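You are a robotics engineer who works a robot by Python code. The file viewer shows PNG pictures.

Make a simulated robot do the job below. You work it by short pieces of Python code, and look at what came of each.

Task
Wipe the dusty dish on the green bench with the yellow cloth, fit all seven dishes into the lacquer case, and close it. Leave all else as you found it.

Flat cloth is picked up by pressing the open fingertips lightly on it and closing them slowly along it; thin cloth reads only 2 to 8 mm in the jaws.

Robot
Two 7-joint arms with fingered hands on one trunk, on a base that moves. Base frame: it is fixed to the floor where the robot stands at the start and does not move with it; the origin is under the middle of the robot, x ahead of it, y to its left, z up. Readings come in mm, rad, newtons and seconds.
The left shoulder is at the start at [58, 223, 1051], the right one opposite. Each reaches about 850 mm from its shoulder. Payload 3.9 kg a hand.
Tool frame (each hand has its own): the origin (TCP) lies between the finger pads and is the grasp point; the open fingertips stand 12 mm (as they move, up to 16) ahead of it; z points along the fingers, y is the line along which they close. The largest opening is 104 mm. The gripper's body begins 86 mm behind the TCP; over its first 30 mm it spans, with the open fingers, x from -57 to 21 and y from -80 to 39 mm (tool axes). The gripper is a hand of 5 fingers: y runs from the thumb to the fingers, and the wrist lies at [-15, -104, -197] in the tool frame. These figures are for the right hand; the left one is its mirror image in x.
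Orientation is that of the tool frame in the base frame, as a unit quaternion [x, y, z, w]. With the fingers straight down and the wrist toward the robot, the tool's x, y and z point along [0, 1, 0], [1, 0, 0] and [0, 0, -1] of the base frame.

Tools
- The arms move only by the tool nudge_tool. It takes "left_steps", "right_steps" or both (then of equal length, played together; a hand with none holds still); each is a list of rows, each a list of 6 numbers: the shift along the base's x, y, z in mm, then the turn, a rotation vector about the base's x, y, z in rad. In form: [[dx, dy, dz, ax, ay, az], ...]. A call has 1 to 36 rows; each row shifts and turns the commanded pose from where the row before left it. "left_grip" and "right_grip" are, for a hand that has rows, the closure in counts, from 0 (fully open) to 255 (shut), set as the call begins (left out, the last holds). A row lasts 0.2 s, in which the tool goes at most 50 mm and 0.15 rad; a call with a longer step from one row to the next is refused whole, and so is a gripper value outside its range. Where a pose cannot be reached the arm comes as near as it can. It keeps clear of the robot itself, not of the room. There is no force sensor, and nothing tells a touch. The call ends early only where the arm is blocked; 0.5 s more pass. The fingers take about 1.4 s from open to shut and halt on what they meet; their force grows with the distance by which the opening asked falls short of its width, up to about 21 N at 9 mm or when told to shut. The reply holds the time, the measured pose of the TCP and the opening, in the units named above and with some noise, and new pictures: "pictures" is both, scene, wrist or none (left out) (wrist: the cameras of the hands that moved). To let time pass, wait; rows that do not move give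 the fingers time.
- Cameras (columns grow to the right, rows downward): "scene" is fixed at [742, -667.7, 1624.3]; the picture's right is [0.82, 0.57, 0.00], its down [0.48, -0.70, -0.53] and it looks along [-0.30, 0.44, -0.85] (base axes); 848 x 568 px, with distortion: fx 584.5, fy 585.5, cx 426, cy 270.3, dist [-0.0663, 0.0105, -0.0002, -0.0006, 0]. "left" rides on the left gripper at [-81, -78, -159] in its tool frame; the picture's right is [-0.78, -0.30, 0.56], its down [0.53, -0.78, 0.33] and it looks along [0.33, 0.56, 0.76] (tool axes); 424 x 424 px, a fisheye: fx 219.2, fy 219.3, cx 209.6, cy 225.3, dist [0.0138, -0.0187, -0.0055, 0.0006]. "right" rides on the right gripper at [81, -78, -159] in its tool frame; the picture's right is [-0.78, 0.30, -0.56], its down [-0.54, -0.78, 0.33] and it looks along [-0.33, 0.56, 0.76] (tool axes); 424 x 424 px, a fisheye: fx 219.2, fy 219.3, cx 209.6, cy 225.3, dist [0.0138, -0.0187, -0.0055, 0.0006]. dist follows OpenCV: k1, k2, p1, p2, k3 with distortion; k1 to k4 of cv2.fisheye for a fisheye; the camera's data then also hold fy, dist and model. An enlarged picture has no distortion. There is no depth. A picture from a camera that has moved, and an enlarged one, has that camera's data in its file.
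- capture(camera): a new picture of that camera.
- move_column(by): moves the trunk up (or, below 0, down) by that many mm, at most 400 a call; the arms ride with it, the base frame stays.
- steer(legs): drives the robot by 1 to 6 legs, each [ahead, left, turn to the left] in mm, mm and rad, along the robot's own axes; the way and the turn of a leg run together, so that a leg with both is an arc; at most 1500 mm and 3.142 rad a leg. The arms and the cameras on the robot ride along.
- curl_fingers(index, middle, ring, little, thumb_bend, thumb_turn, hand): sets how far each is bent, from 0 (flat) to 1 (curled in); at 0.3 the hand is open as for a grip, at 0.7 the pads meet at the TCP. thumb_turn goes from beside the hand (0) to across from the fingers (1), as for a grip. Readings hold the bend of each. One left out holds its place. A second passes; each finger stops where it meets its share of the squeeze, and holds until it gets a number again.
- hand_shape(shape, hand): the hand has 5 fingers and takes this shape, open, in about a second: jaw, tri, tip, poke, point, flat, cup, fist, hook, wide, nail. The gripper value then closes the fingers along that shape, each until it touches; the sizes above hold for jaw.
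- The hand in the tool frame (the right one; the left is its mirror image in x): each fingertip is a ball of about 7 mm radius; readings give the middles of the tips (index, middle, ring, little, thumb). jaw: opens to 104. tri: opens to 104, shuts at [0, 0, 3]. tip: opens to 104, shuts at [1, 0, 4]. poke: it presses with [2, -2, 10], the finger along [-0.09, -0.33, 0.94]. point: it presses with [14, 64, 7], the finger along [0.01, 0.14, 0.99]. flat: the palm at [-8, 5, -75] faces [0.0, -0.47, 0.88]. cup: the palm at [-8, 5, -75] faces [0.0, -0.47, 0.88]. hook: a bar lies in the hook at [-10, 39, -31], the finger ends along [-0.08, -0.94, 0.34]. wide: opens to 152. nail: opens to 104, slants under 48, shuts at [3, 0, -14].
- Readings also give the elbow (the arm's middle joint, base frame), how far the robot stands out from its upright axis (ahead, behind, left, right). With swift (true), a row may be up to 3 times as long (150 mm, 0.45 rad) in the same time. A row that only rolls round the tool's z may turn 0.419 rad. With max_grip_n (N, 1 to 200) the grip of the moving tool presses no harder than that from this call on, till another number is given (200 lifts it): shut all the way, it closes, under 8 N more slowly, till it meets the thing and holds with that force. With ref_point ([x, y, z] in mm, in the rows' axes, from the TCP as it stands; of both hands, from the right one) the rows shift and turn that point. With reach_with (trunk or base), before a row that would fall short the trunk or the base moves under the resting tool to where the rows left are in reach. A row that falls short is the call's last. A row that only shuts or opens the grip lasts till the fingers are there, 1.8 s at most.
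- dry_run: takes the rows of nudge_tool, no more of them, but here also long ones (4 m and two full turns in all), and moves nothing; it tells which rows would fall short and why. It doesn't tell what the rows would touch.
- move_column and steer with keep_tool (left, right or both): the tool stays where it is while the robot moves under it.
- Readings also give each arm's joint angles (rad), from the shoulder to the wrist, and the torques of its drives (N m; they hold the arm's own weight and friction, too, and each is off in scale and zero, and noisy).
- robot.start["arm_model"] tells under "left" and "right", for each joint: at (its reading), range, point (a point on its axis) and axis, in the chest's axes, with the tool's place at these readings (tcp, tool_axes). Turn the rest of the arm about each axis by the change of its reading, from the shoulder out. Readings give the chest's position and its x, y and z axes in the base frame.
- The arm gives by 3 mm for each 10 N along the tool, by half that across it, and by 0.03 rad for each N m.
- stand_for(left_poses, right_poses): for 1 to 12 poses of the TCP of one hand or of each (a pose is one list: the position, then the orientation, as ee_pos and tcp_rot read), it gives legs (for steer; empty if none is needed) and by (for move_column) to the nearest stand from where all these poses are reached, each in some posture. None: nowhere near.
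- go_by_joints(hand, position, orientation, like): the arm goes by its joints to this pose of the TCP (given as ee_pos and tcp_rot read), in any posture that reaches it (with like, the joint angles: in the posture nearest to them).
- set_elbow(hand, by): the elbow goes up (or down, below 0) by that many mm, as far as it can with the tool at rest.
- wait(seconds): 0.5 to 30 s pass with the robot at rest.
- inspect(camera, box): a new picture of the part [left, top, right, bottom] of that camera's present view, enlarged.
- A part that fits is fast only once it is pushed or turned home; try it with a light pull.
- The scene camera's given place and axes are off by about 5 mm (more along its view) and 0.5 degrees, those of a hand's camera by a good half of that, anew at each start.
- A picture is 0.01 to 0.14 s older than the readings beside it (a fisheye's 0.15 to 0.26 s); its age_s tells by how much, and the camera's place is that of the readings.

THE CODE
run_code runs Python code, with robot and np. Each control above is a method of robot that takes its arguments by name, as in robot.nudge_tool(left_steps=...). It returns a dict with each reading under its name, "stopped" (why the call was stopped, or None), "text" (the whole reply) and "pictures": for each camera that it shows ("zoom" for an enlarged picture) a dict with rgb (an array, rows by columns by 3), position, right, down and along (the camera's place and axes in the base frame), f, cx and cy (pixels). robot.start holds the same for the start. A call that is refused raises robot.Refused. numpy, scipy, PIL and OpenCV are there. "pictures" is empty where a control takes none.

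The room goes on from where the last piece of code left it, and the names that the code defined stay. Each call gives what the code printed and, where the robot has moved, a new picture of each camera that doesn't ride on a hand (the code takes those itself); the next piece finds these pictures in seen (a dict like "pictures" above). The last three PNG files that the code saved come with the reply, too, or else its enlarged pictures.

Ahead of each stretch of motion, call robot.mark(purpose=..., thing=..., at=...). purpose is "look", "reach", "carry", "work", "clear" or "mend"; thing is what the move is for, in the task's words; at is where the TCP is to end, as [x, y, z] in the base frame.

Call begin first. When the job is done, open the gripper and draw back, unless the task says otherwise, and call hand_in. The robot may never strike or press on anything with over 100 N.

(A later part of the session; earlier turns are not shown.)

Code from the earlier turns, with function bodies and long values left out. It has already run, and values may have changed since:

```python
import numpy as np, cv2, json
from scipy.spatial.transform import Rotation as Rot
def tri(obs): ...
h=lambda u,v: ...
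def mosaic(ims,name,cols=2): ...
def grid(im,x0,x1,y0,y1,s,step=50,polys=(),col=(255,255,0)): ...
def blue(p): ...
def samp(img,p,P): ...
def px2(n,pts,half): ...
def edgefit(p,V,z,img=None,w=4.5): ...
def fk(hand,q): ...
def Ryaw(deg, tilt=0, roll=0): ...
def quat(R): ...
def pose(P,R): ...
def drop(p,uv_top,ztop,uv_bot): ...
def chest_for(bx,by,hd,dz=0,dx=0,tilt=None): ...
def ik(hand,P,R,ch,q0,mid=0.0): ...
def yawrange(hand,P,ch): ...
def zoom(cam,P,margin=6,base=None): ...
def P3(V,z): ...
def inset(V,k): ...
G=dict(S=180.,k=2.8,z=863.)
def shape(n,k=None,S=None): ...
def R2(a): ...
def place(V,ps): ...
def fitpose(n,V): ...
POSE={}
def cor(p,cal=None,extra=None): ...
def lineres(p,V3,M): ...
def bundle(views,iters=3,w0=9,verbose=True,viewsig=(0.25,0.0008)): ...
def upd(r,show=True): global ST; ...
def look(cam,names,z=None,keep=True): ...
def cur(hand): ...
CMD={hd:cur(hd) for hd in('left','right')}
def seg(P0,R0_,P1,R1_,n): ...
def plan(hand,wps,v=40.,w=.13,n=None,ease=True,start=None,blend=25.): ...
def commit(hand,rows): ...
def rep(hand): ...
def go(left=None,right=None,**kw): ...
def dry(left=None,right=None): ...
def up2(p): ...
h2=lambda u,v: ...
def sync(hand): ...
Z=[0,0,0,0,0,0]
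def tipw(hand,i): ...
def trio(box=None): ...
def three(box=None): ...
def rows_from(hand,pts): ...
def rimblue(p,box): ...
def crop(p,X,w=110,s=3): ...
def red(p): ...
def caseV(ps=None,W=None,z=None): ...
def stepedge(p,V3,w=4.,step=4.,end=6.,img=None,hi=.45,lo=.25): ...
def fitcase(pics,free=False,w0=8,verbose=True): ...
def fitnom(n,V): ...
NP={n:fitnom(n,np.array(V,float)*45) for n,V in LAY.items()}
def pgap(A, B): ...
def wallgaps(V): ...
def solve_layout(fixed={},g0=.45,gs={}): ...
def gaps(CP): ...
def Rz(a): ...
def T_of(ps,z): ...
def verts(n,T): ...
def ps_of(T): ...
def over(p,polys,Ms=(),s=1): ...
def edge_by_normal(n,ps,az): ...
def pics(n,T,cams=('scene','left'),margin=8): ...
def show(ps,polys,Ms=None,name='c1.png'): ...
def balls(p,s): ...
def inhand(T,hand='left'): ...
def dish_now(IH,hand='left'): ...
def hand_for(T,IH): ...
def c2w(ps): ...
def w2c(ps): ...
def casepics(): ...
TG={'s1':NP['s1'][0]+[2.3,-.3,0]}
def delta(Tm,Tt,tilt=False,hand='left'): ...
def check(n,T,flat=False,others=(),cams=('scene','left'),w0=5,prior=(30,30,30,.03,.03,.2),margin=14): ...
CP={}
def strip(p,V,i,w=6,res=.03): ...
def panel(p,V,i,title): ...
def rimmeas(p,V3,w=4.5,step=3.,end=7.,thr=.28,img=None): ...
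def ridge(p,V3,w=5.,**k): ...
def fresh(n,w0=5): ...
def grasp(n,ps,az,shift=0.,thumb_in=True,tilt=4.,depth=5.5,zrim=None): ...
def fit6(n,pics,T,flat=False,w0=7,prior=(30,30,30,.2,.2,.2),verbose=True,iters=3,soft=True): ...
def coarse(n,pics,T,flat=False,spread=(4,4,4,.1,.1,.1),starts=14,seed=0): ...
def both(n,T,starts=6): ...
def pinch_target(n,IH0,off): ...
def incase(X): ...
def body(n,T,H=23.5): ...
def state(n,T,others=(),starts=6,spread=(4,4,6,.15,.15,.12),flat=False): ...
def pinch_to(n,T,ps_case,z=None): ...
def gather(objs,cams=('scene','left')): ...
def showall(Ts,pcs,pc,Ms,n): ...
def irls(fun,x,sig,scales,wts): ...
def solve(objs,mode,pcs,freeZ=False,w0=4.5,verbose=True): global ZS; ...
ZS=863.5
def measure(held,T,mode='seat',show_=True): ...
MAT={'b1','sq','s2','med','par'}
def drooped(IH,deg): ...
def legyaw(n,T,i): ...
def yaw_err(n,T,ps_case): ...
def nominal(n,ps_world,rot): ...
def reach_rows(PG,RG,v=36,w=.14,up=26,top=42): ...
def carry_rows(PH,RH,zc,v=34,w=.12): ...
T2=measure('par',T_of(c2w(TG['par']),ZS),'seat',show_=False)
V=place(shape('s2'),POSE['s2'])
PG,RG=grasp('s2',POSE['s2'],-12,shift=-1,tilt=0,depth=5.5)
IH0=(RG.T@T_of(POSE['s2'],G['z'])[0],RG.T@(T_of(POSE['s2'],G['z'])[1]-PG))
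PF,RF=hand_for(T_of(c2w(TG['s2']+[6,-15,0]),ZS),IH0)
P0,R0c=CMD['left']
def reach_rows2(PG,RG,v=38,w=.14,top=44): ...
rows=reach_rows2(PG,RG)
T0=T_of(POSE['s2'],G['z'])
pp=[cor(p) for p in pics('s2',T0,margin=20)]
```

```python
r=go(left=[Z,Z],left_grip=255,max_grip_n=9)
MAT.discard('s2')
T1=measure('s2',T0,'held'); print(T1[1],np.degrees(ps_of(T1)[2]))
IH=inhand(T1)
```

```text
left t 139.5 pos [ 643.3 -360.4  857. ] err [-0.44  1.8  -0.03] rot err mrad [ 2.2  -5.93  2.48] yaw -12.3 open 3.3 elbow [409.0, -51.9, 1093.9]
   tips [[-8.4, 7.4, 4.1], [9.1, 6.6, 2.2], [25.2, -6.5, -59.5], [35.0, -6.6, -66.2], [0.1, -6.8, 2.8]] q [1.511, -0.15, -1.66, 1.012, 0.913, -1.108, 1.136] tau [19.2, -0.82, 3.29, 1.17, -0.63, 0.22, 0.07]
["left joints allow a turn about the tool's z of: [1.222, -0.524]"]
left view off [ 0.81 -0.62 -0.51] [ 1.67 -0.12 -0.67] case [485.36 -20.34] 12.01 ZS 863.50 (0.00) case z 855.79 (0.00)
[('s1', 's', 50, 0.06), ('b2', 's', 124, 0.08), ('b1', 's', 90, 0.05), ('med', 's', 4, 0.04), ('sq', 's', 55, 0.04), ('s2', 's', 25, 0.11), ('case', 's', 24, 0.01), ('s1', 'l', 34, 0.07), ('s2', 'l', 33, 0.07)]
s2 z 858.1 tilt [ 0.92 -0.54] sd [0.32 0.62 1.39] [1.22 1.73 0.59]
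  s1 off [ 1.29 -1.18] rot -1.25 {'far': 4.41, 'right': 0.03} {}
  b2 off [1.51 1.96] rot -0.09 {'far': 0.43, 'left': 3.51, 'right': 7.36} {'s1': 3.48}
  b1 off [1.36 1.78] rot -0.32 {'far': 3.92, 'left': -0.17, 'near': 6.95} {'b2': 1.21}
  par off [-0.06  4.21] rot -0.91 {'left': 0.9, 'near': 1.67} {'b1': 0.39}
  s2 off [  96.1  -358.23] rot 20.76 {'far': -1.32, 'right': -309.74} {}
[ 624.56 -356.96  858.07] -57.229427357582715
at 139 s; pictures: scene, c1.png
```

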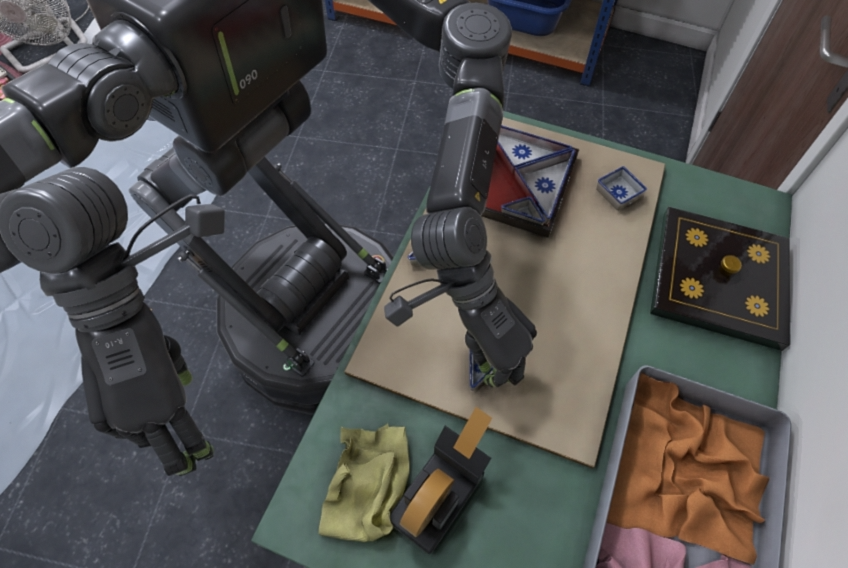

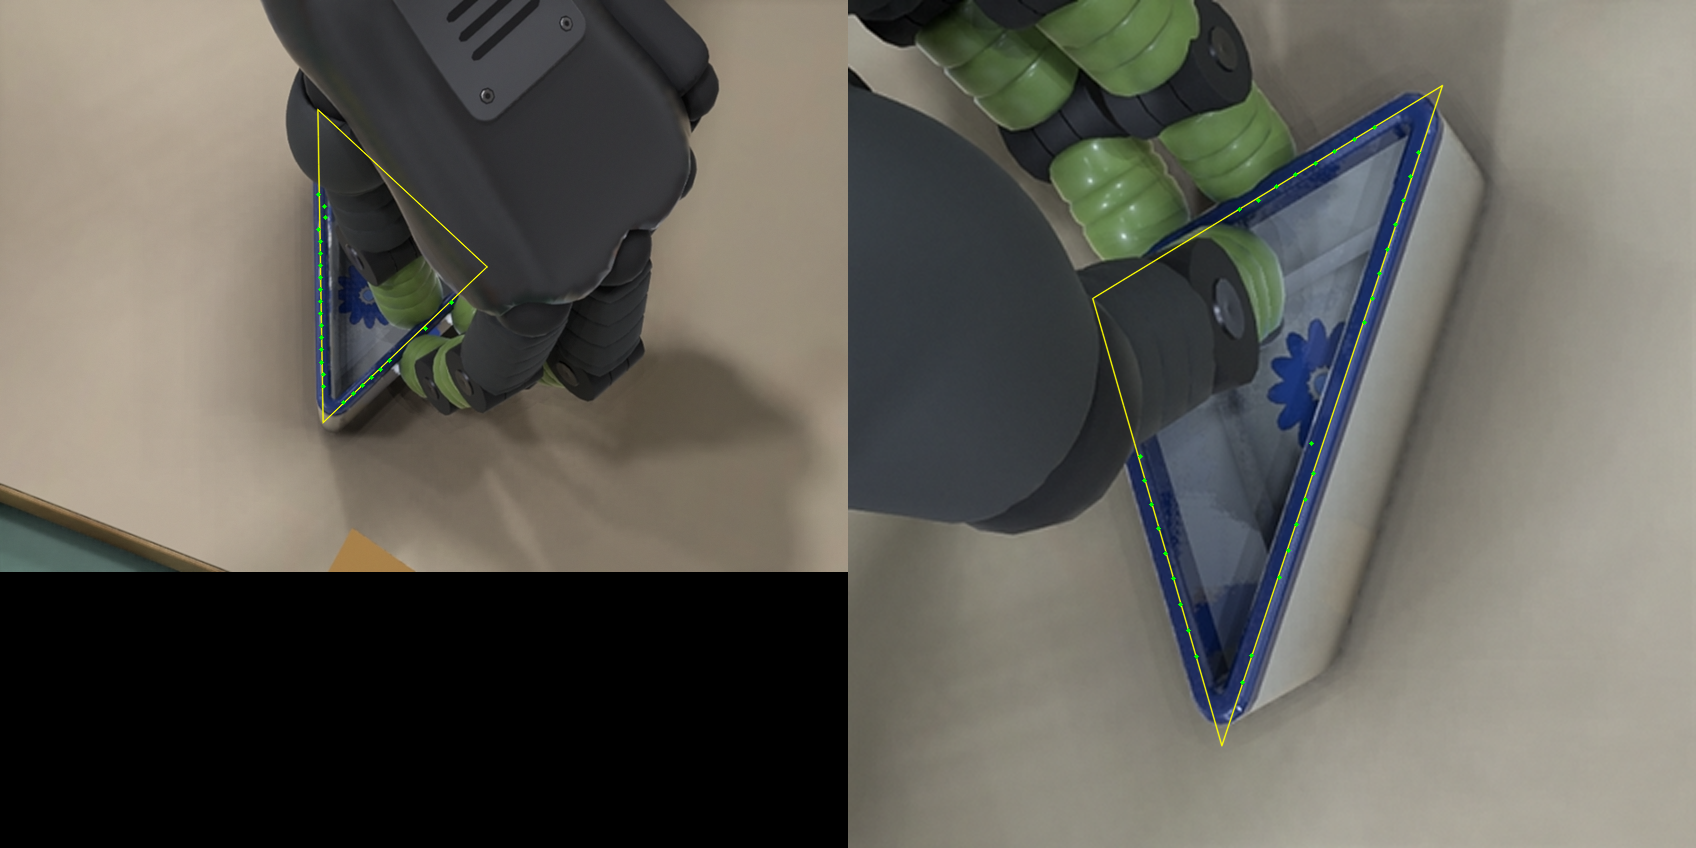

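```python
PH,RH=hand_for(T_of(c2w(TG['s2']+[7,-18,0]),ZS+29),IH)
RH=Ryaw(np.degrees(np.arctan2(RH[1,1],RH[0,1])))
rows=carry_rows(PH,RH,903.)
PF,_=hand_for(T_of(c2w(TG['s2']),ZS),IH)
robot.mark(purpose='carry',thing='second small triangle dish into the case',at=PF.tolist())
r=go(left=rows)
Tn=dish_now(IH)
pp,out=both('s2',Tn)
T1=measure('s2',out[1],'held'); print(T1[1],np.degrees(ps_of(T1)[2]), 'expected',Tn[1],np.degrees(ps_of(Tn)[2]))
```

```text
left t 143.5 pos [480.4 -47.3 893.1] err [-0.65  1.81  1.32] rot err mrad [-4.32 -4.62  1.34] yaw -33.0 open 2.5 elbow [269.4, 294.2, 1123.4]
   tips [[-8.4, 7.4, 4.1], [9.1, 6.6, 2.2], [24.9, -5.0, -65.3], [37.5, -4.5, -70.3], [0.1, -6.8, 2.8]] q [1.574, 1.061, -1.67, 2.231, 1.016, -0.953, 0.764] tau [11.69, -0.31, 3.88, 0.94, -0.51, 0.45, 0.09]
["left joints allow a turn about the tool's z of: [3.665, -2.094]"]
coarse [-0.2  -0.2  -0.2  -0.19 -0.19]
s2 at [466.19 -50.89 900.38] yaw -69.66 tilt deg [-6.96 15.16] sd [ 8.58 18.23 22.39] [5.97 9.35 3.25] [[(22, 0.02), (6, 0.0)]]
   scene 0.105 tool [  1.5  -47.63   4.1  -43.39  12.85 -18.3   10.72   5.85  -7.81]
coarse [-0.49 -0.49 -0.49 -0.49 -0.49]
s2 at [464.96 -38.62 894.26] yaw -77.86 tilt deg [-0.03 -0.53] sd [1.13 0.62 1.65] [5.26 2.31 2.9 ] [[(18, 0.01), (8, -0.02), (9, -0.0)]]
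   left 0.179 tool [ 17.6  -54.43  -1.83 -37.8    1.28  -0.73  17.76   1.13  -1.23]
left view off [ 1.06  0.14 -0.43] [ 5.02  1.68 -0.37] case [485.39 -20.51] 12.0 ZS 863.50 (0.00) case z 855.79 (0.00)
[('s1', 's', 49, 0.07), ('b2', 's', 113, 0.11), ('b1', 's', 19, 0.06), ('par', 's', 67, 0.09), ('med', 's', 79, 0.16), ('sq', 's', 55, 0.04), ('s2', 's', 20, 0.06), ('case', 's', 61, 0.07), ('s1', 'l', 28, 0.05), ('b2', 'l', 37, 0.05), ('b1', 'l', 108, 0.04), ('par', 'l', 77, 0.07), ('med', 'l', 74, 0.08), ('s2', 'l', 36, 0.11), ('case', 'l', 39, 0.07), ('case', 'l', 2, 0.35), ('case', 'l', 33, 0.13)]
s2 z 892.9 tilt [-2.17  2.11] sd [0.17 0.31 0.36] [0.72 1.43 0.46]
  s1 off [ 1.24 -1.  ] rot -1.19 {'far': 4.44, 'right': 0.25} {}
  b2 off [1.59 2.14] rot -0.09 {'far': 0.35, 'left': 3.34, 'right': 7.53} {'s1': 3.58}
  b1 off [1.21 1.88] rot -0.25 {'far': 4.11, 'left': -0.18, 'near': 6.76} {'b2': 1.42}
  par off [0.01 4.3 ] rot -1.00 {'left': 0.78, 'near': 1.7} {'b1': 0.06}
  s2 off [  5.98 -12.16] rot -1.16 {} {}
[464.42 -37.39 892.92] -79.15452712225587 expected [464.09 -37.46 894.15] -77.9176822801743
at 144 s; pictures: scene, c1.png
```

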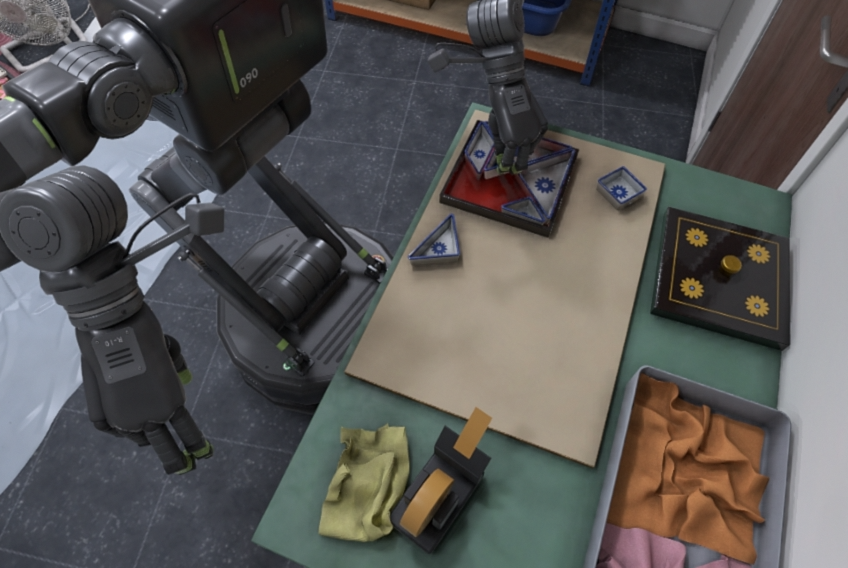

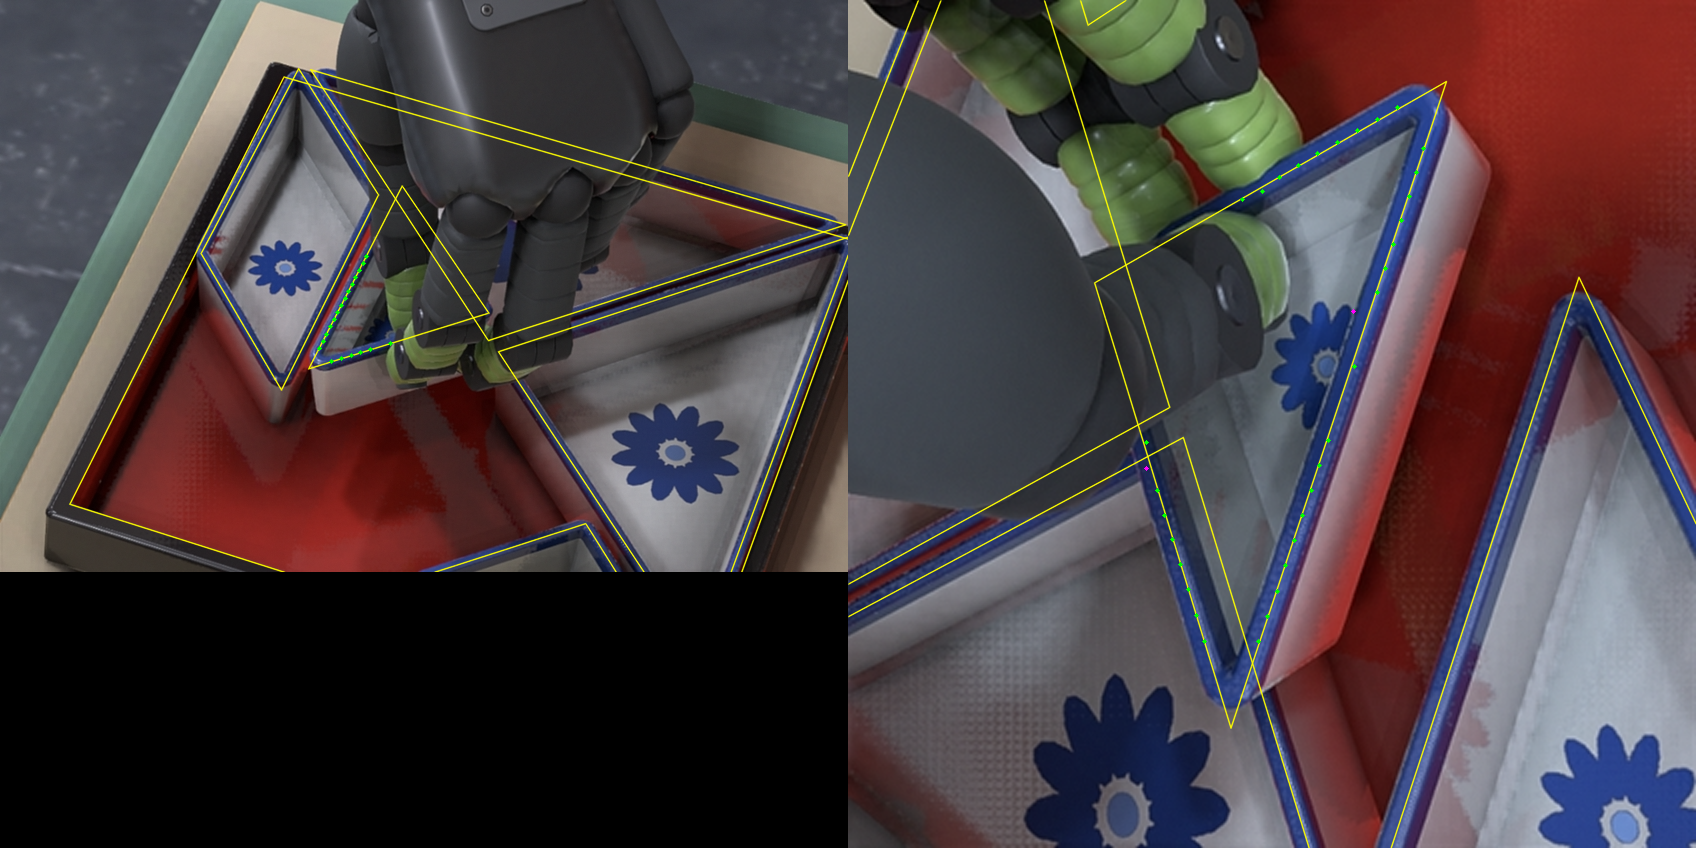

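```python
TG['s2']=NP['s2'][0]+[-.2,3.3,np.radians(-.5)]
Pa,Ra=delta(T1,T_of(c2w(TG['s2']+[4,-9,0]),ZS+3))
Pn,Rn=delta(T1,T_of(c2w(TG['s2']),ZS+.3))
rows=plan('left',[(Pa,Ra)],n=3)+plan('left',[(Pn,Rn)],n=3,start=(Pa,Ra))+[Z]
r=go(left=rows)
T1=measure('s2',T_of(c2w(TG['s2']),ZS),'held'); print(T1[1],np.degrees(ps_of(T1)[2]))
```

```text
left t 145.0 pos [471.3 -35.5 862.1] err [-0.61 -0.41 -0.56] rot err mrad [-3.51 -1.93 -1.21] yaw -32.5 open 1.6 elbow [255.5, 299.3, 1110.9]
   tips [[-8.0, 7.1, 4.4], [9.1, 6.6, 2.2], [24.9, -5.0, -65.3], [37.5, -4.5, -70.3], [0.1, -6.8, 2.8]] q [1.494, 1.103, -1.696, 2.241, 0.916, -0.901, 0.782] tau [11.34, 0.59, 3.27, 2.13, -0.18, 0.25, 0.01]
["left joints allow a turn about the tool's z of: [3.665, -2.094]"]
left view off [ 0.92 -1.52  0.05] [0.14 2.25 1.33] case [485.81 -20.65] 11.65 ZS 863.50 (0.00) case z 855.79 (0.00)
[('s1', 's', 49, 0.06), ('b2', 's', 105, 0.1), ('b1', 's', 29, 0.04), ('par', 's', 59, 0.08), ('med', 's', 79, 0.16), ('sq', 's', 55, 0.04), ('s2', 's', 12, 0.05), ('case', 's', 58, 0.12), ('s1', 'l', 39, 0.06), ('b2', 'l', 7, 0.16), ('b1', 'l', 78, 0.04), ('par', 'l', 76, 0.05), ('med', 'l', 72, 0.05), ('s2', 'l', 31, 0.09), ('case', 'l', 38, 0.07), ('case', 'l', 1, 0.34), ('case', 'l', 11, 0.55), ('case', 'l', 39, 0.37)]
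s2 z 864.1 tilt [-0.39  0.56] sd [0.31 0.34 0.49] [0.92 1.6  0.74]
  s1 off [ 1.32 -0.48] rot -0.83 {'far': 4.27, 'right': 1.02} {}
  b2 off [1.18 2.59] rot 0.34 {'far': 0.39, 'left': 2.68, 'right': 8.19} {'s1': 3.49}
  b1 off [0.48 1.88] rot 0.29 {'far': 5.1, 'left': -0.23, 'near': 5.77} {'b2': 1.48}
  par off [-0.58  4.02] rot -0.50 {'left': 1.23, 'near': 1.3} {'b1': -0.11}
  s2 off [0.33 0.55] rot -0.15 {} {'b2': 3.41, 'b1': 2.42, 'par': 2.42}
[456.63 -26.1  864.07] -78.49773336562666
at 145 s; pictures: scene, c1.png
```

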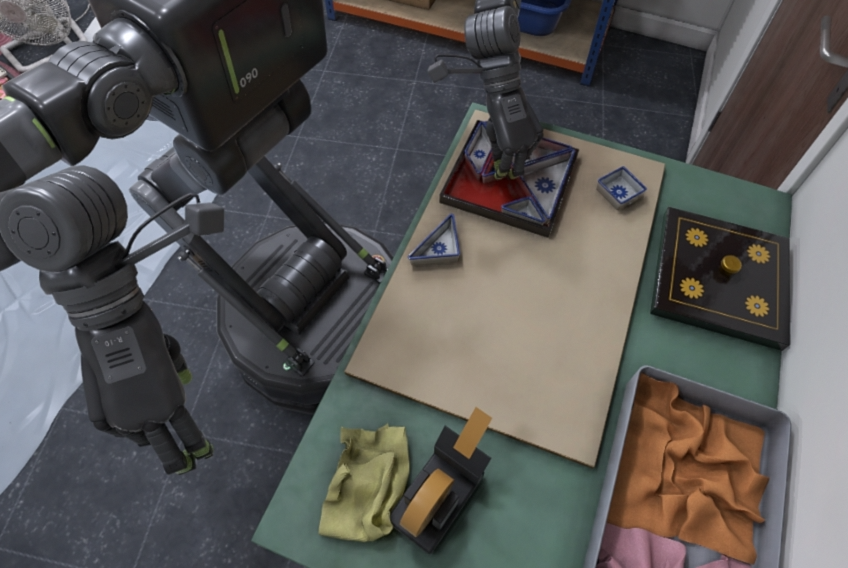

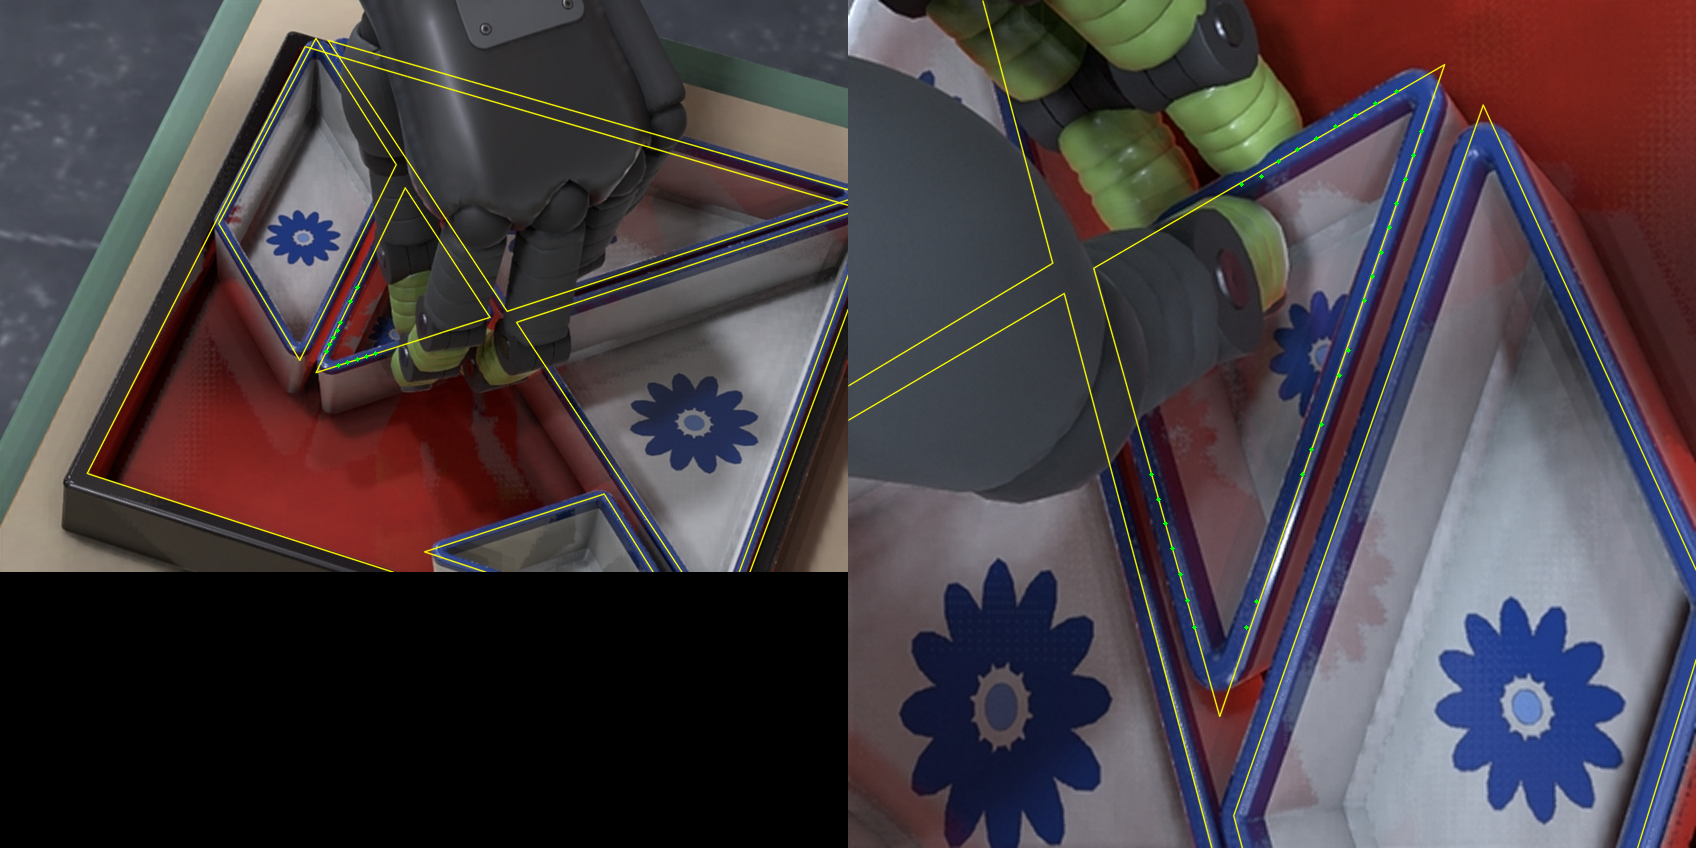

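```python
TG['s2']=NP['s2'][0]+[-1.15,4.2,np.radians(-.2)]
Pn,Rn=delta(T1,T_of(c2w(TG['s2']),T1[1][2]))
r=go(left=plan('left',[(Pn,Rn)],n=2))
robot.mark(purpose='clear',thing='second small triangle dish',at=(CMD['left'][0]+[0,0,26]).tolist())
r=go(left=[Z],left_grip=226)
T1=measure('s2',T_of(c2w(TG['s2']),ZS),'seat'); CP['s2']=w2c(ps_of(T1))
```

```text
left t 145.7 pos [469.1 -32.5 863.9] err [-0.61 -0.67  1.24] rot err mrad [-1.75 -0.96 -0.31] yaw -32.5 open 1.5 elbow [251.1, 308.4, 1111.7]
   tips [[-8.0, 7.1, 4.4], [9.1, 6.6, 2.2], [25.8, -3.3, -65.7], [37.5, -4.5, -70.3], [0.1, -6.8, 2.8]] q [1.494, 1.115, -1.696, 2.248, 0.918, -0.897, 0.775] tau [11.0, 1.34, 3.12, 1.48, -0.3, 0.19, -0.03]
["left joints allow a turn about the tool's z of: [3.665, -2.094]"]
left t 147.3 pos [468.9 -30.2 863.1] err [-0.81  1.63  0.44] rot err mrad [-3.51 -1.92 -0.31] yaw -32.5 open 12.0 elbow [251.7, 301.0, 1111.0]
   tips [[-8.3, 12.8, 4.4], [9.1, 12.6, 3.9], [25.3, -5.7, -56.6], [37.6, -7.3, -63.7], [0.4, -13.7, 2.9]] q [1.492, 1.119, -1.696, 2.248, 0.916, -0.897, 0.775] tau [11.65, 0.43, 3.7, 2.38, -0.42, 0.37, 0.07]
["left joints allow a turn about the tool's z of: [3.665, -2.094]"]
left view off [ 0.99 -0.59 -0.51] [1.67 1.91 0.43] case [485.87 -20.68] 11.59 ZS 863.50 (0.00) case z 855.79 (0.00)
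[('s1', 's', 49, 0.05), ('b2', 's', 103, 0.1), ('b1', 's', 30, 0.04), ('par', 's', 57, 0.06), ('med', 's', 79, 0.15), ('sq', 's', 55, 0.04), ('s2', 's', 20, 0.11), ('case', 's', 57, 0.13), ('s1', 'l', 41, 0.05), ('b2', 'l', 4, 0.17), ('b1', 'l', 63, 0.04), ('par', 'l', 74, 0.08), ('med', 'l', 74, 0.06), ('s2', 'l', 30, 0.11), ('case', 'l', 39, 0.1), ('case', 'l', 1, 0.09), ('case', 'l', 13, 0.3), ('case', 'l', 45, 0.3)]
  s1 off [ 1.31 -0.35] rot -0.73 {'far': 4.26, 'right': 1.22} {}
  b2 off [1.13 2.66] rot 0.42 {'far': 0.33, 'left': 2.58, 'right': 8.3} {'s1': 3.5}
  b1 off [0.3  2.05] rot 0.32 {'far': 5.29, 'left': -0.44, 'near': 5.59} {'b2': 1.57}
  par off [-0.68  4.03] rot -0.45 {'left': 1.23, 'near': 1.22} {'b1': -0.04}
  s2 off [-1.87  5.19] rot -0.05 {} {'b2': 5.76, 'b1': 0.72, 'par': 0.24}
at 147 s; pictures: scene, c1.png
```

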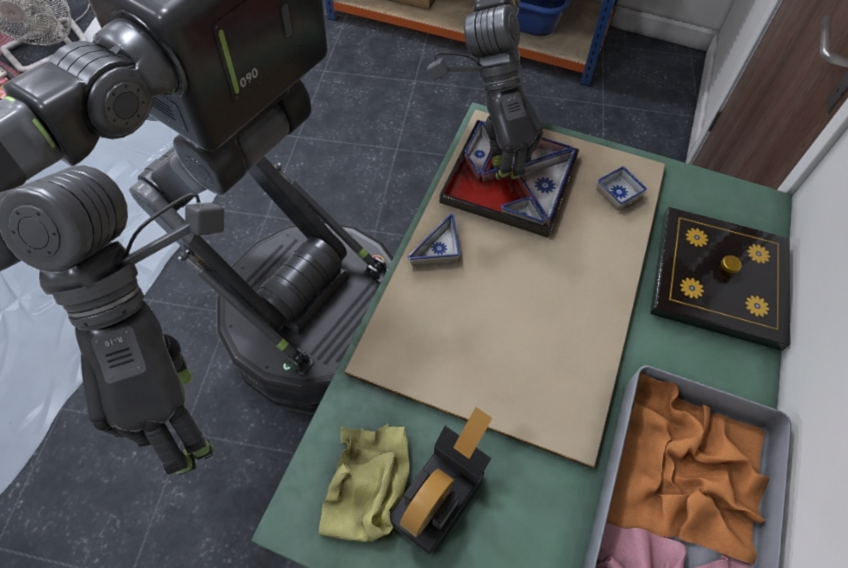

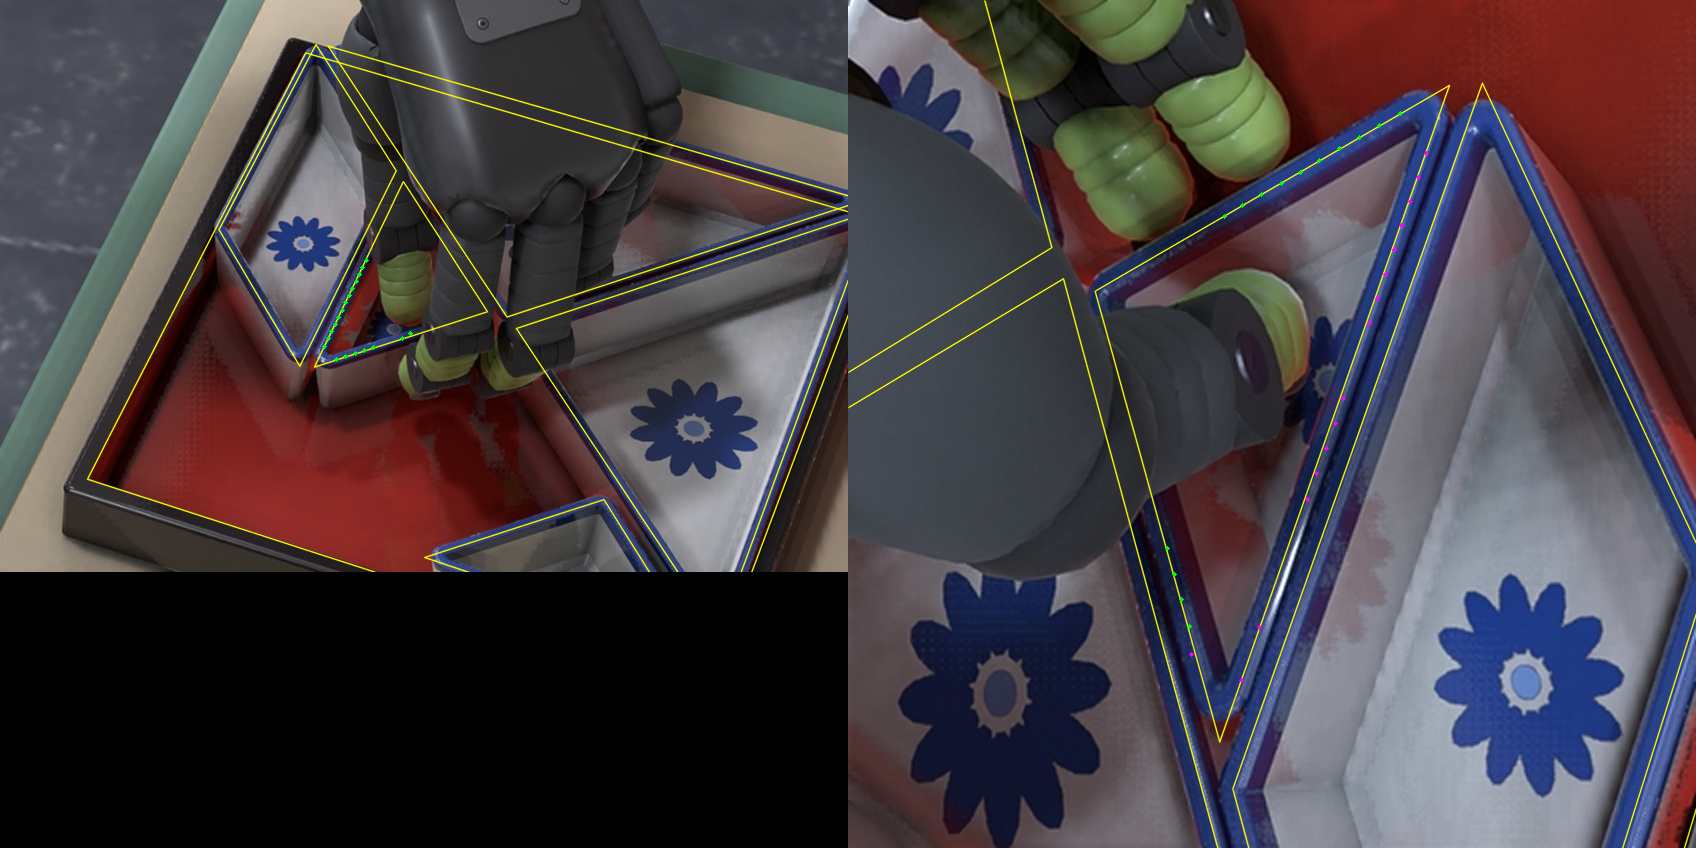

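```python
fresh('sq'); print(POSE['sq'],np.degrees(POSE['sq'][2])); print(shape('sq'))
q=nominal('sq',POSE['sq'],-9); print(q, np.degrees(c2w(q)[2]-POSE['sq'][2]))
print(solve_layout(fixed=CP,g0=0.45))
PG,RG=grasp('sq',POSE['sq'],-114,shift=0,tilt=0,depth=5.5)
rows=reach_rows2(PG,RG); print(len(rows))
T0=T_of(POSE['sq'],G['z'])
IH0=(RG.T@T0[0],RG.T@(T0[1]-PG))
PF,RF=hand_for(T_of(c2w(q+[1,3.5,0]),ZS),IH0); print(PF,np.degrees(np.arctan2(RF[1,1],RF[0,1])))
PH,RH=hand_for(T_of(c2w(q+[1-14,3.5-14,0]),ZS+29),IH0)
dry(left=rows+[[0,0,45,0,0,0],np.r_[PH-PG-[0,0,45],Rot.from_matrix(RH@RG.T).as_rotvec()].tolist(),[0,0,-29,0,0,0],np.r_[PF-PH+[0,0,29],0,0,0].tolist()])
```

```text
sq at [658.19  60.31 857.43] yaw -113.75 tilt deg [ 0. -0.] sd [0.08 0.09 0.  ] [0.   0.   0.25] [[(15, -0.04), (10, 0.04), (15, -0.06), (15, 0.01)]]
[658.19  60.31  -1.99] -113.75162002559622
[[-29.45 -29.45]
 [ 29.45 -29.45]
 [ 29.45  29.45]
 [-29.45  29.45]]
[  0.   -45.    -2.36] -9.655064053065477
({'med': array([0.56, 0.56]), 'sq': array([1.32, 1.32])}, np.float64(2.647037628974686))
edge 1 normal -113.8 s 29.4 of 58.9 pinch [646.32  33.35 853.53]
17
[479.09 -85.55 863.1 ] -123.40668407866168
every row is in reach
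left fingertips at the last pose, as now bent (base frame): [[465.0, -91.0, 859.0], [479.0, -101.0, 859.0], [503.0, -93.0, 920.0], [514.0, -99.0, 927.0], [486.0, -73.0, 860.0]]
at 147 s; pictures: scene, 861_zoom.png
```

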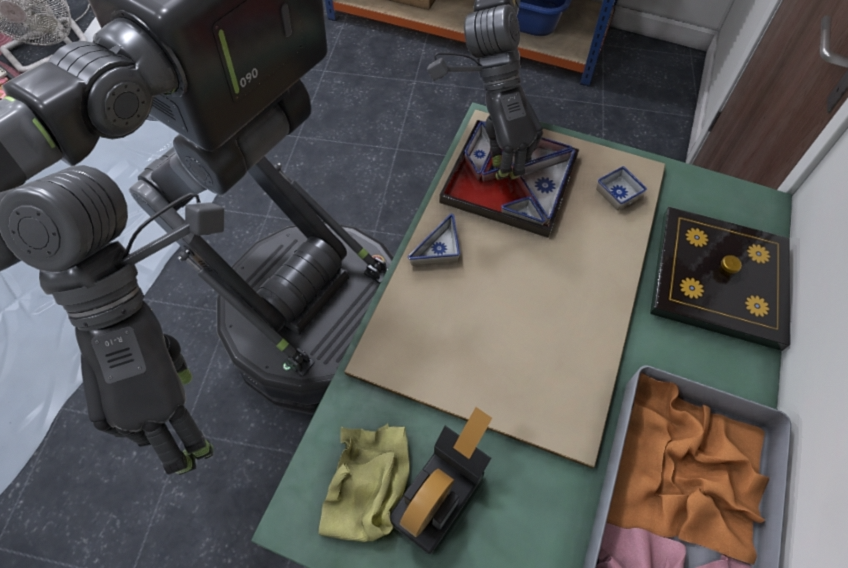

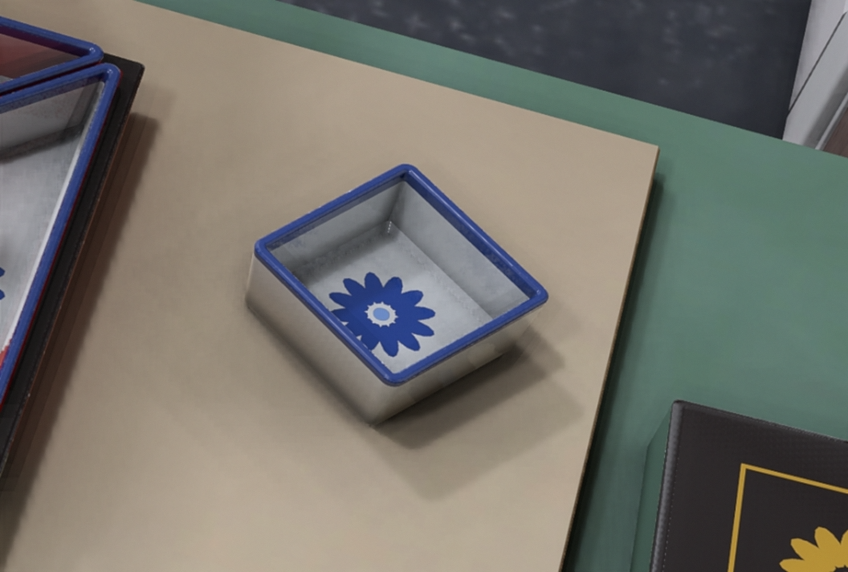

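```python
PG,RG=grasp('sq',POSE['sq'],-114,shift=0,tilt=0,depth=6)
rows=reach_rows2(PG,RG)
robot.mark(purpose='reach',thing='square dish',at=PG.tolist())
r=go(left=rows)
pp=[cor(p) for p in pics('sq',T0,margin=20)]
mosaic([over(p,[verts('sq',T0)],s=1 if p['cam']=='scene' else 2) for p in pp],'c1.png')
measure(None,None)
```

```text
edge 1 normal -113.8 s 29.4 of 58.9 pinch [646.32  33.35 853.03]
left t 151.7 pos [646.2  34.6 856.1] err [-0.21  1.06 -0.43] rot err mrad [-1.13  4.33 -0.65] yaw -113.8 open 12.1 elbow [401.4, 114.1, 1094.1]
   tips [[-8.3, 12.8, 4.4], [9.1, 12.6, 3.9], [25.2, -7.3, -54.5], [36.1, -7.7, -62.8], [0.4, -13.7, 2.9]] q [1.487, 0.353, -1.504, 0.374, 2.103, -1.702, -1.963] tau [20.99, 0.36, 1.48, 1.33, 0.74, -0.11, 0.12]
["left joints allow a turn about the tool's z of: [0.0, -4.363]"]
left view off [-0.28 -1.08  0.9 ] [ 1.86  3.52 -1.7 ] case [485.58 -20.63] 11.75 ZS 863.50 (0.00) case z 855.79 (0.00)
[('s1', 's', 49, 0.06), ('b2', 's', 124, 0.13), ('b1', 's', 121, 0.08), ('par', 's', 77, 0.08), ('s2', 's', 46, 0.25), ('med', 's', 79, 0.16), ('sq', 's', 6, 0.12), ('case', 's', 54, 0.13), ('s1', 'l', 42, 0.03), ('b2', 'l', 108, 0.06), ('b1', 'l', 122, 0.1), ('par', 'l', 66, 0.28), ('s2', 'l', 46, 0.45), ('med', 'l', 56, 0.04), ('sq', 'l', 50, 0.11), ('case', 'l', 15, 0.34), ('case', 'l', 11, 0.35), ('case', 'l', 24, 0.1), ('case', 'l', 11, 0.25)]
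  s1 off [ 1.38 -0.65] rot -0.93 {'far': 4.24, 'right': 0.78} {}
  b2 off [1.38 2.48] rot 0.15 {'far': 0.47, 'left': 2.88, 'right': 7.99} {'s1': 3.52}
  b1 off [0.96 2.06] rot -0.00 {'far': 4.47, 'left': 0.01, 'near': 6.4} {'b2': 1.35}
  par off [-0.39  3.94] rot -0.40 {'left': 1.34, 'near': 1.53} {'b1': 0.79}
  s2 off [-1.68  5.17] rot -0.02 {} {'b2': 5.73, 'b1': 1.2, 'par': 0.13}
at 152 s; pictures: scene, c1.png
```

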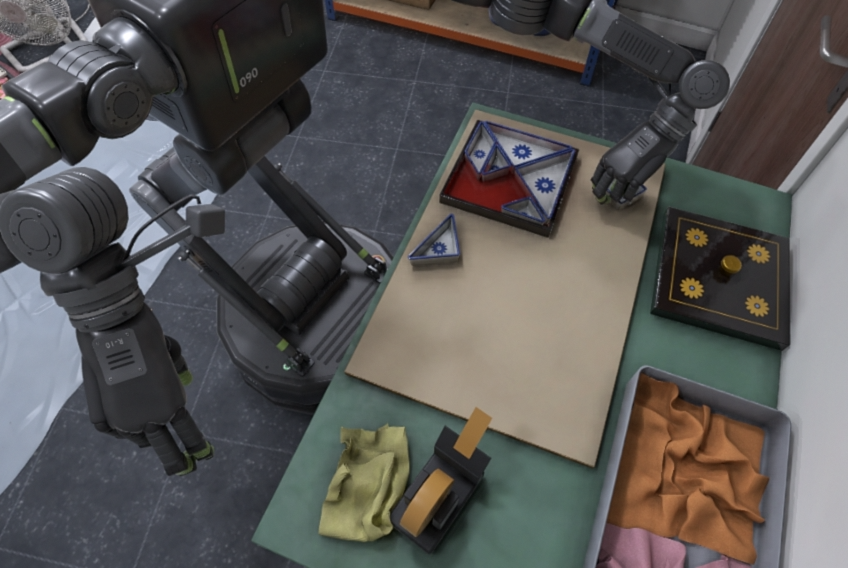

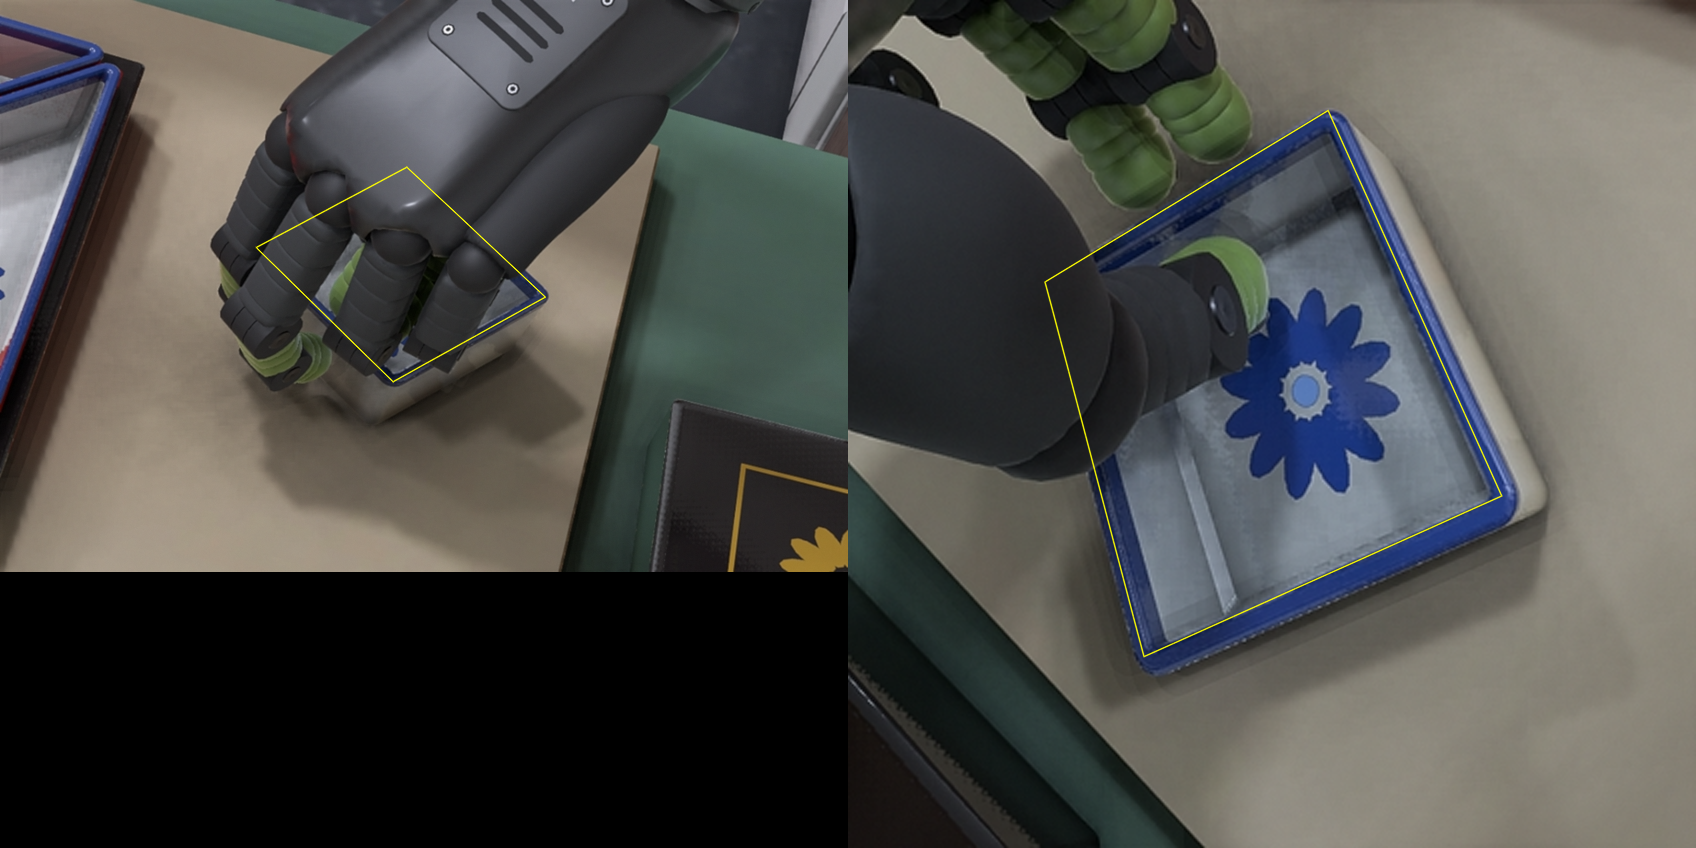

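```python
r=go(left=[Z,Z],left_grip=255,max_grip_n=10)
MAT.discard('sq')
T1=measure('sq',T0,'held'); print(T1[1],np.degrees(ps_of(T1)[2]))
IH=inhand(T1)
```

```text
left t 153.4 pos [646.2  34.5 855.9] err [-0.21  0.96 -0.63] rot err mrad [-1.13  4.32  1.71] yaw -113.7 open 0.1 elbow [402.4, 112.3, 1094.1]
   tips [[-9.3, 6.2, 4.6], [7.5, 6.4, 3.6], [25.3, -7.0, -61.0], [35.7, -8.5, -69.3], [0.2, -8.8, 2.9]] q [1.487, 0.353, -1.504, 0.372, 2.103, -1.702, -1.962] tau [21.67, 0.51, 1.17, 0.98, 0.75, -0.22, 0.05]
["left joints allow a turn about the tool's z of: [0.0, -4.363]"]
left view off [ 0.46 -1.66  0.46] [ 1.7   2.58 -1.88] case [485.52 -20.53] 11.83 ZS 863.50 (0.00) case z 855.79 (0.00)
[('s1', 's', 49, 0.05), ('b2', 's', 124, 0.13), ('b1', 's', 121, 0.08), ('par', 's', 78, 0.09), ('s2', 's', 46, 0.2), ('med', 's', 79, 0.16), ('sq', 's', 5, 0.14), ('case', 's', 55, 0.13), ('s1', 'l', 42, 0.03), ('b2', 'l', 108, 0.08), ('b1', 'l', 121, 0.11), ('par', 'l', 67, 0.25), ('s2', 'l', 48, 0.42), ('med', 'l', 55, 0.05), ('sq', 'l', 45, 0.04), ('case', 'l', 11, 0.25), ('case', 'l', 11, 0.07), ('case', 'l', 8, 0.11), ('case', 'l', 12, 0.24)]
sq z 857.2 tilt [-0.24  0.74] sd [0.29 0.21 0.43] [0.91 0.61 0.47]
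  s1 off [ 1.33 -0.79] rot -1.00 {'far': 4.31, 'right': 0.59} {}
  b2 off [1.43 2.33] rot 0.07 {'far': 0.53, 'left': 3.07, 'right': 7.8} {'s1': 3.53}
  b1 off [1.11 2.02] rot -0.07 {'far': 4.3, 'left': -0.05, 'near': 6.57} {'b2': 1.38}
  par off [-0.33  3.92] rot -0.49 {'left': 1.34, 'near': 1.56} {'b1': 0.84}
  s2 off [-1.6   5.16] rot -0.18 {} {'b2': 5.69, 'b1': 1.15, 'par': 0.22}
  sq off [185.49  89.26] rot 9.81 {'far': -136.83, 'left': 4.4} {}
[658.    60.83 857.17] -113.35906664799545
at 153 s; pictures: scene, c1.png
```

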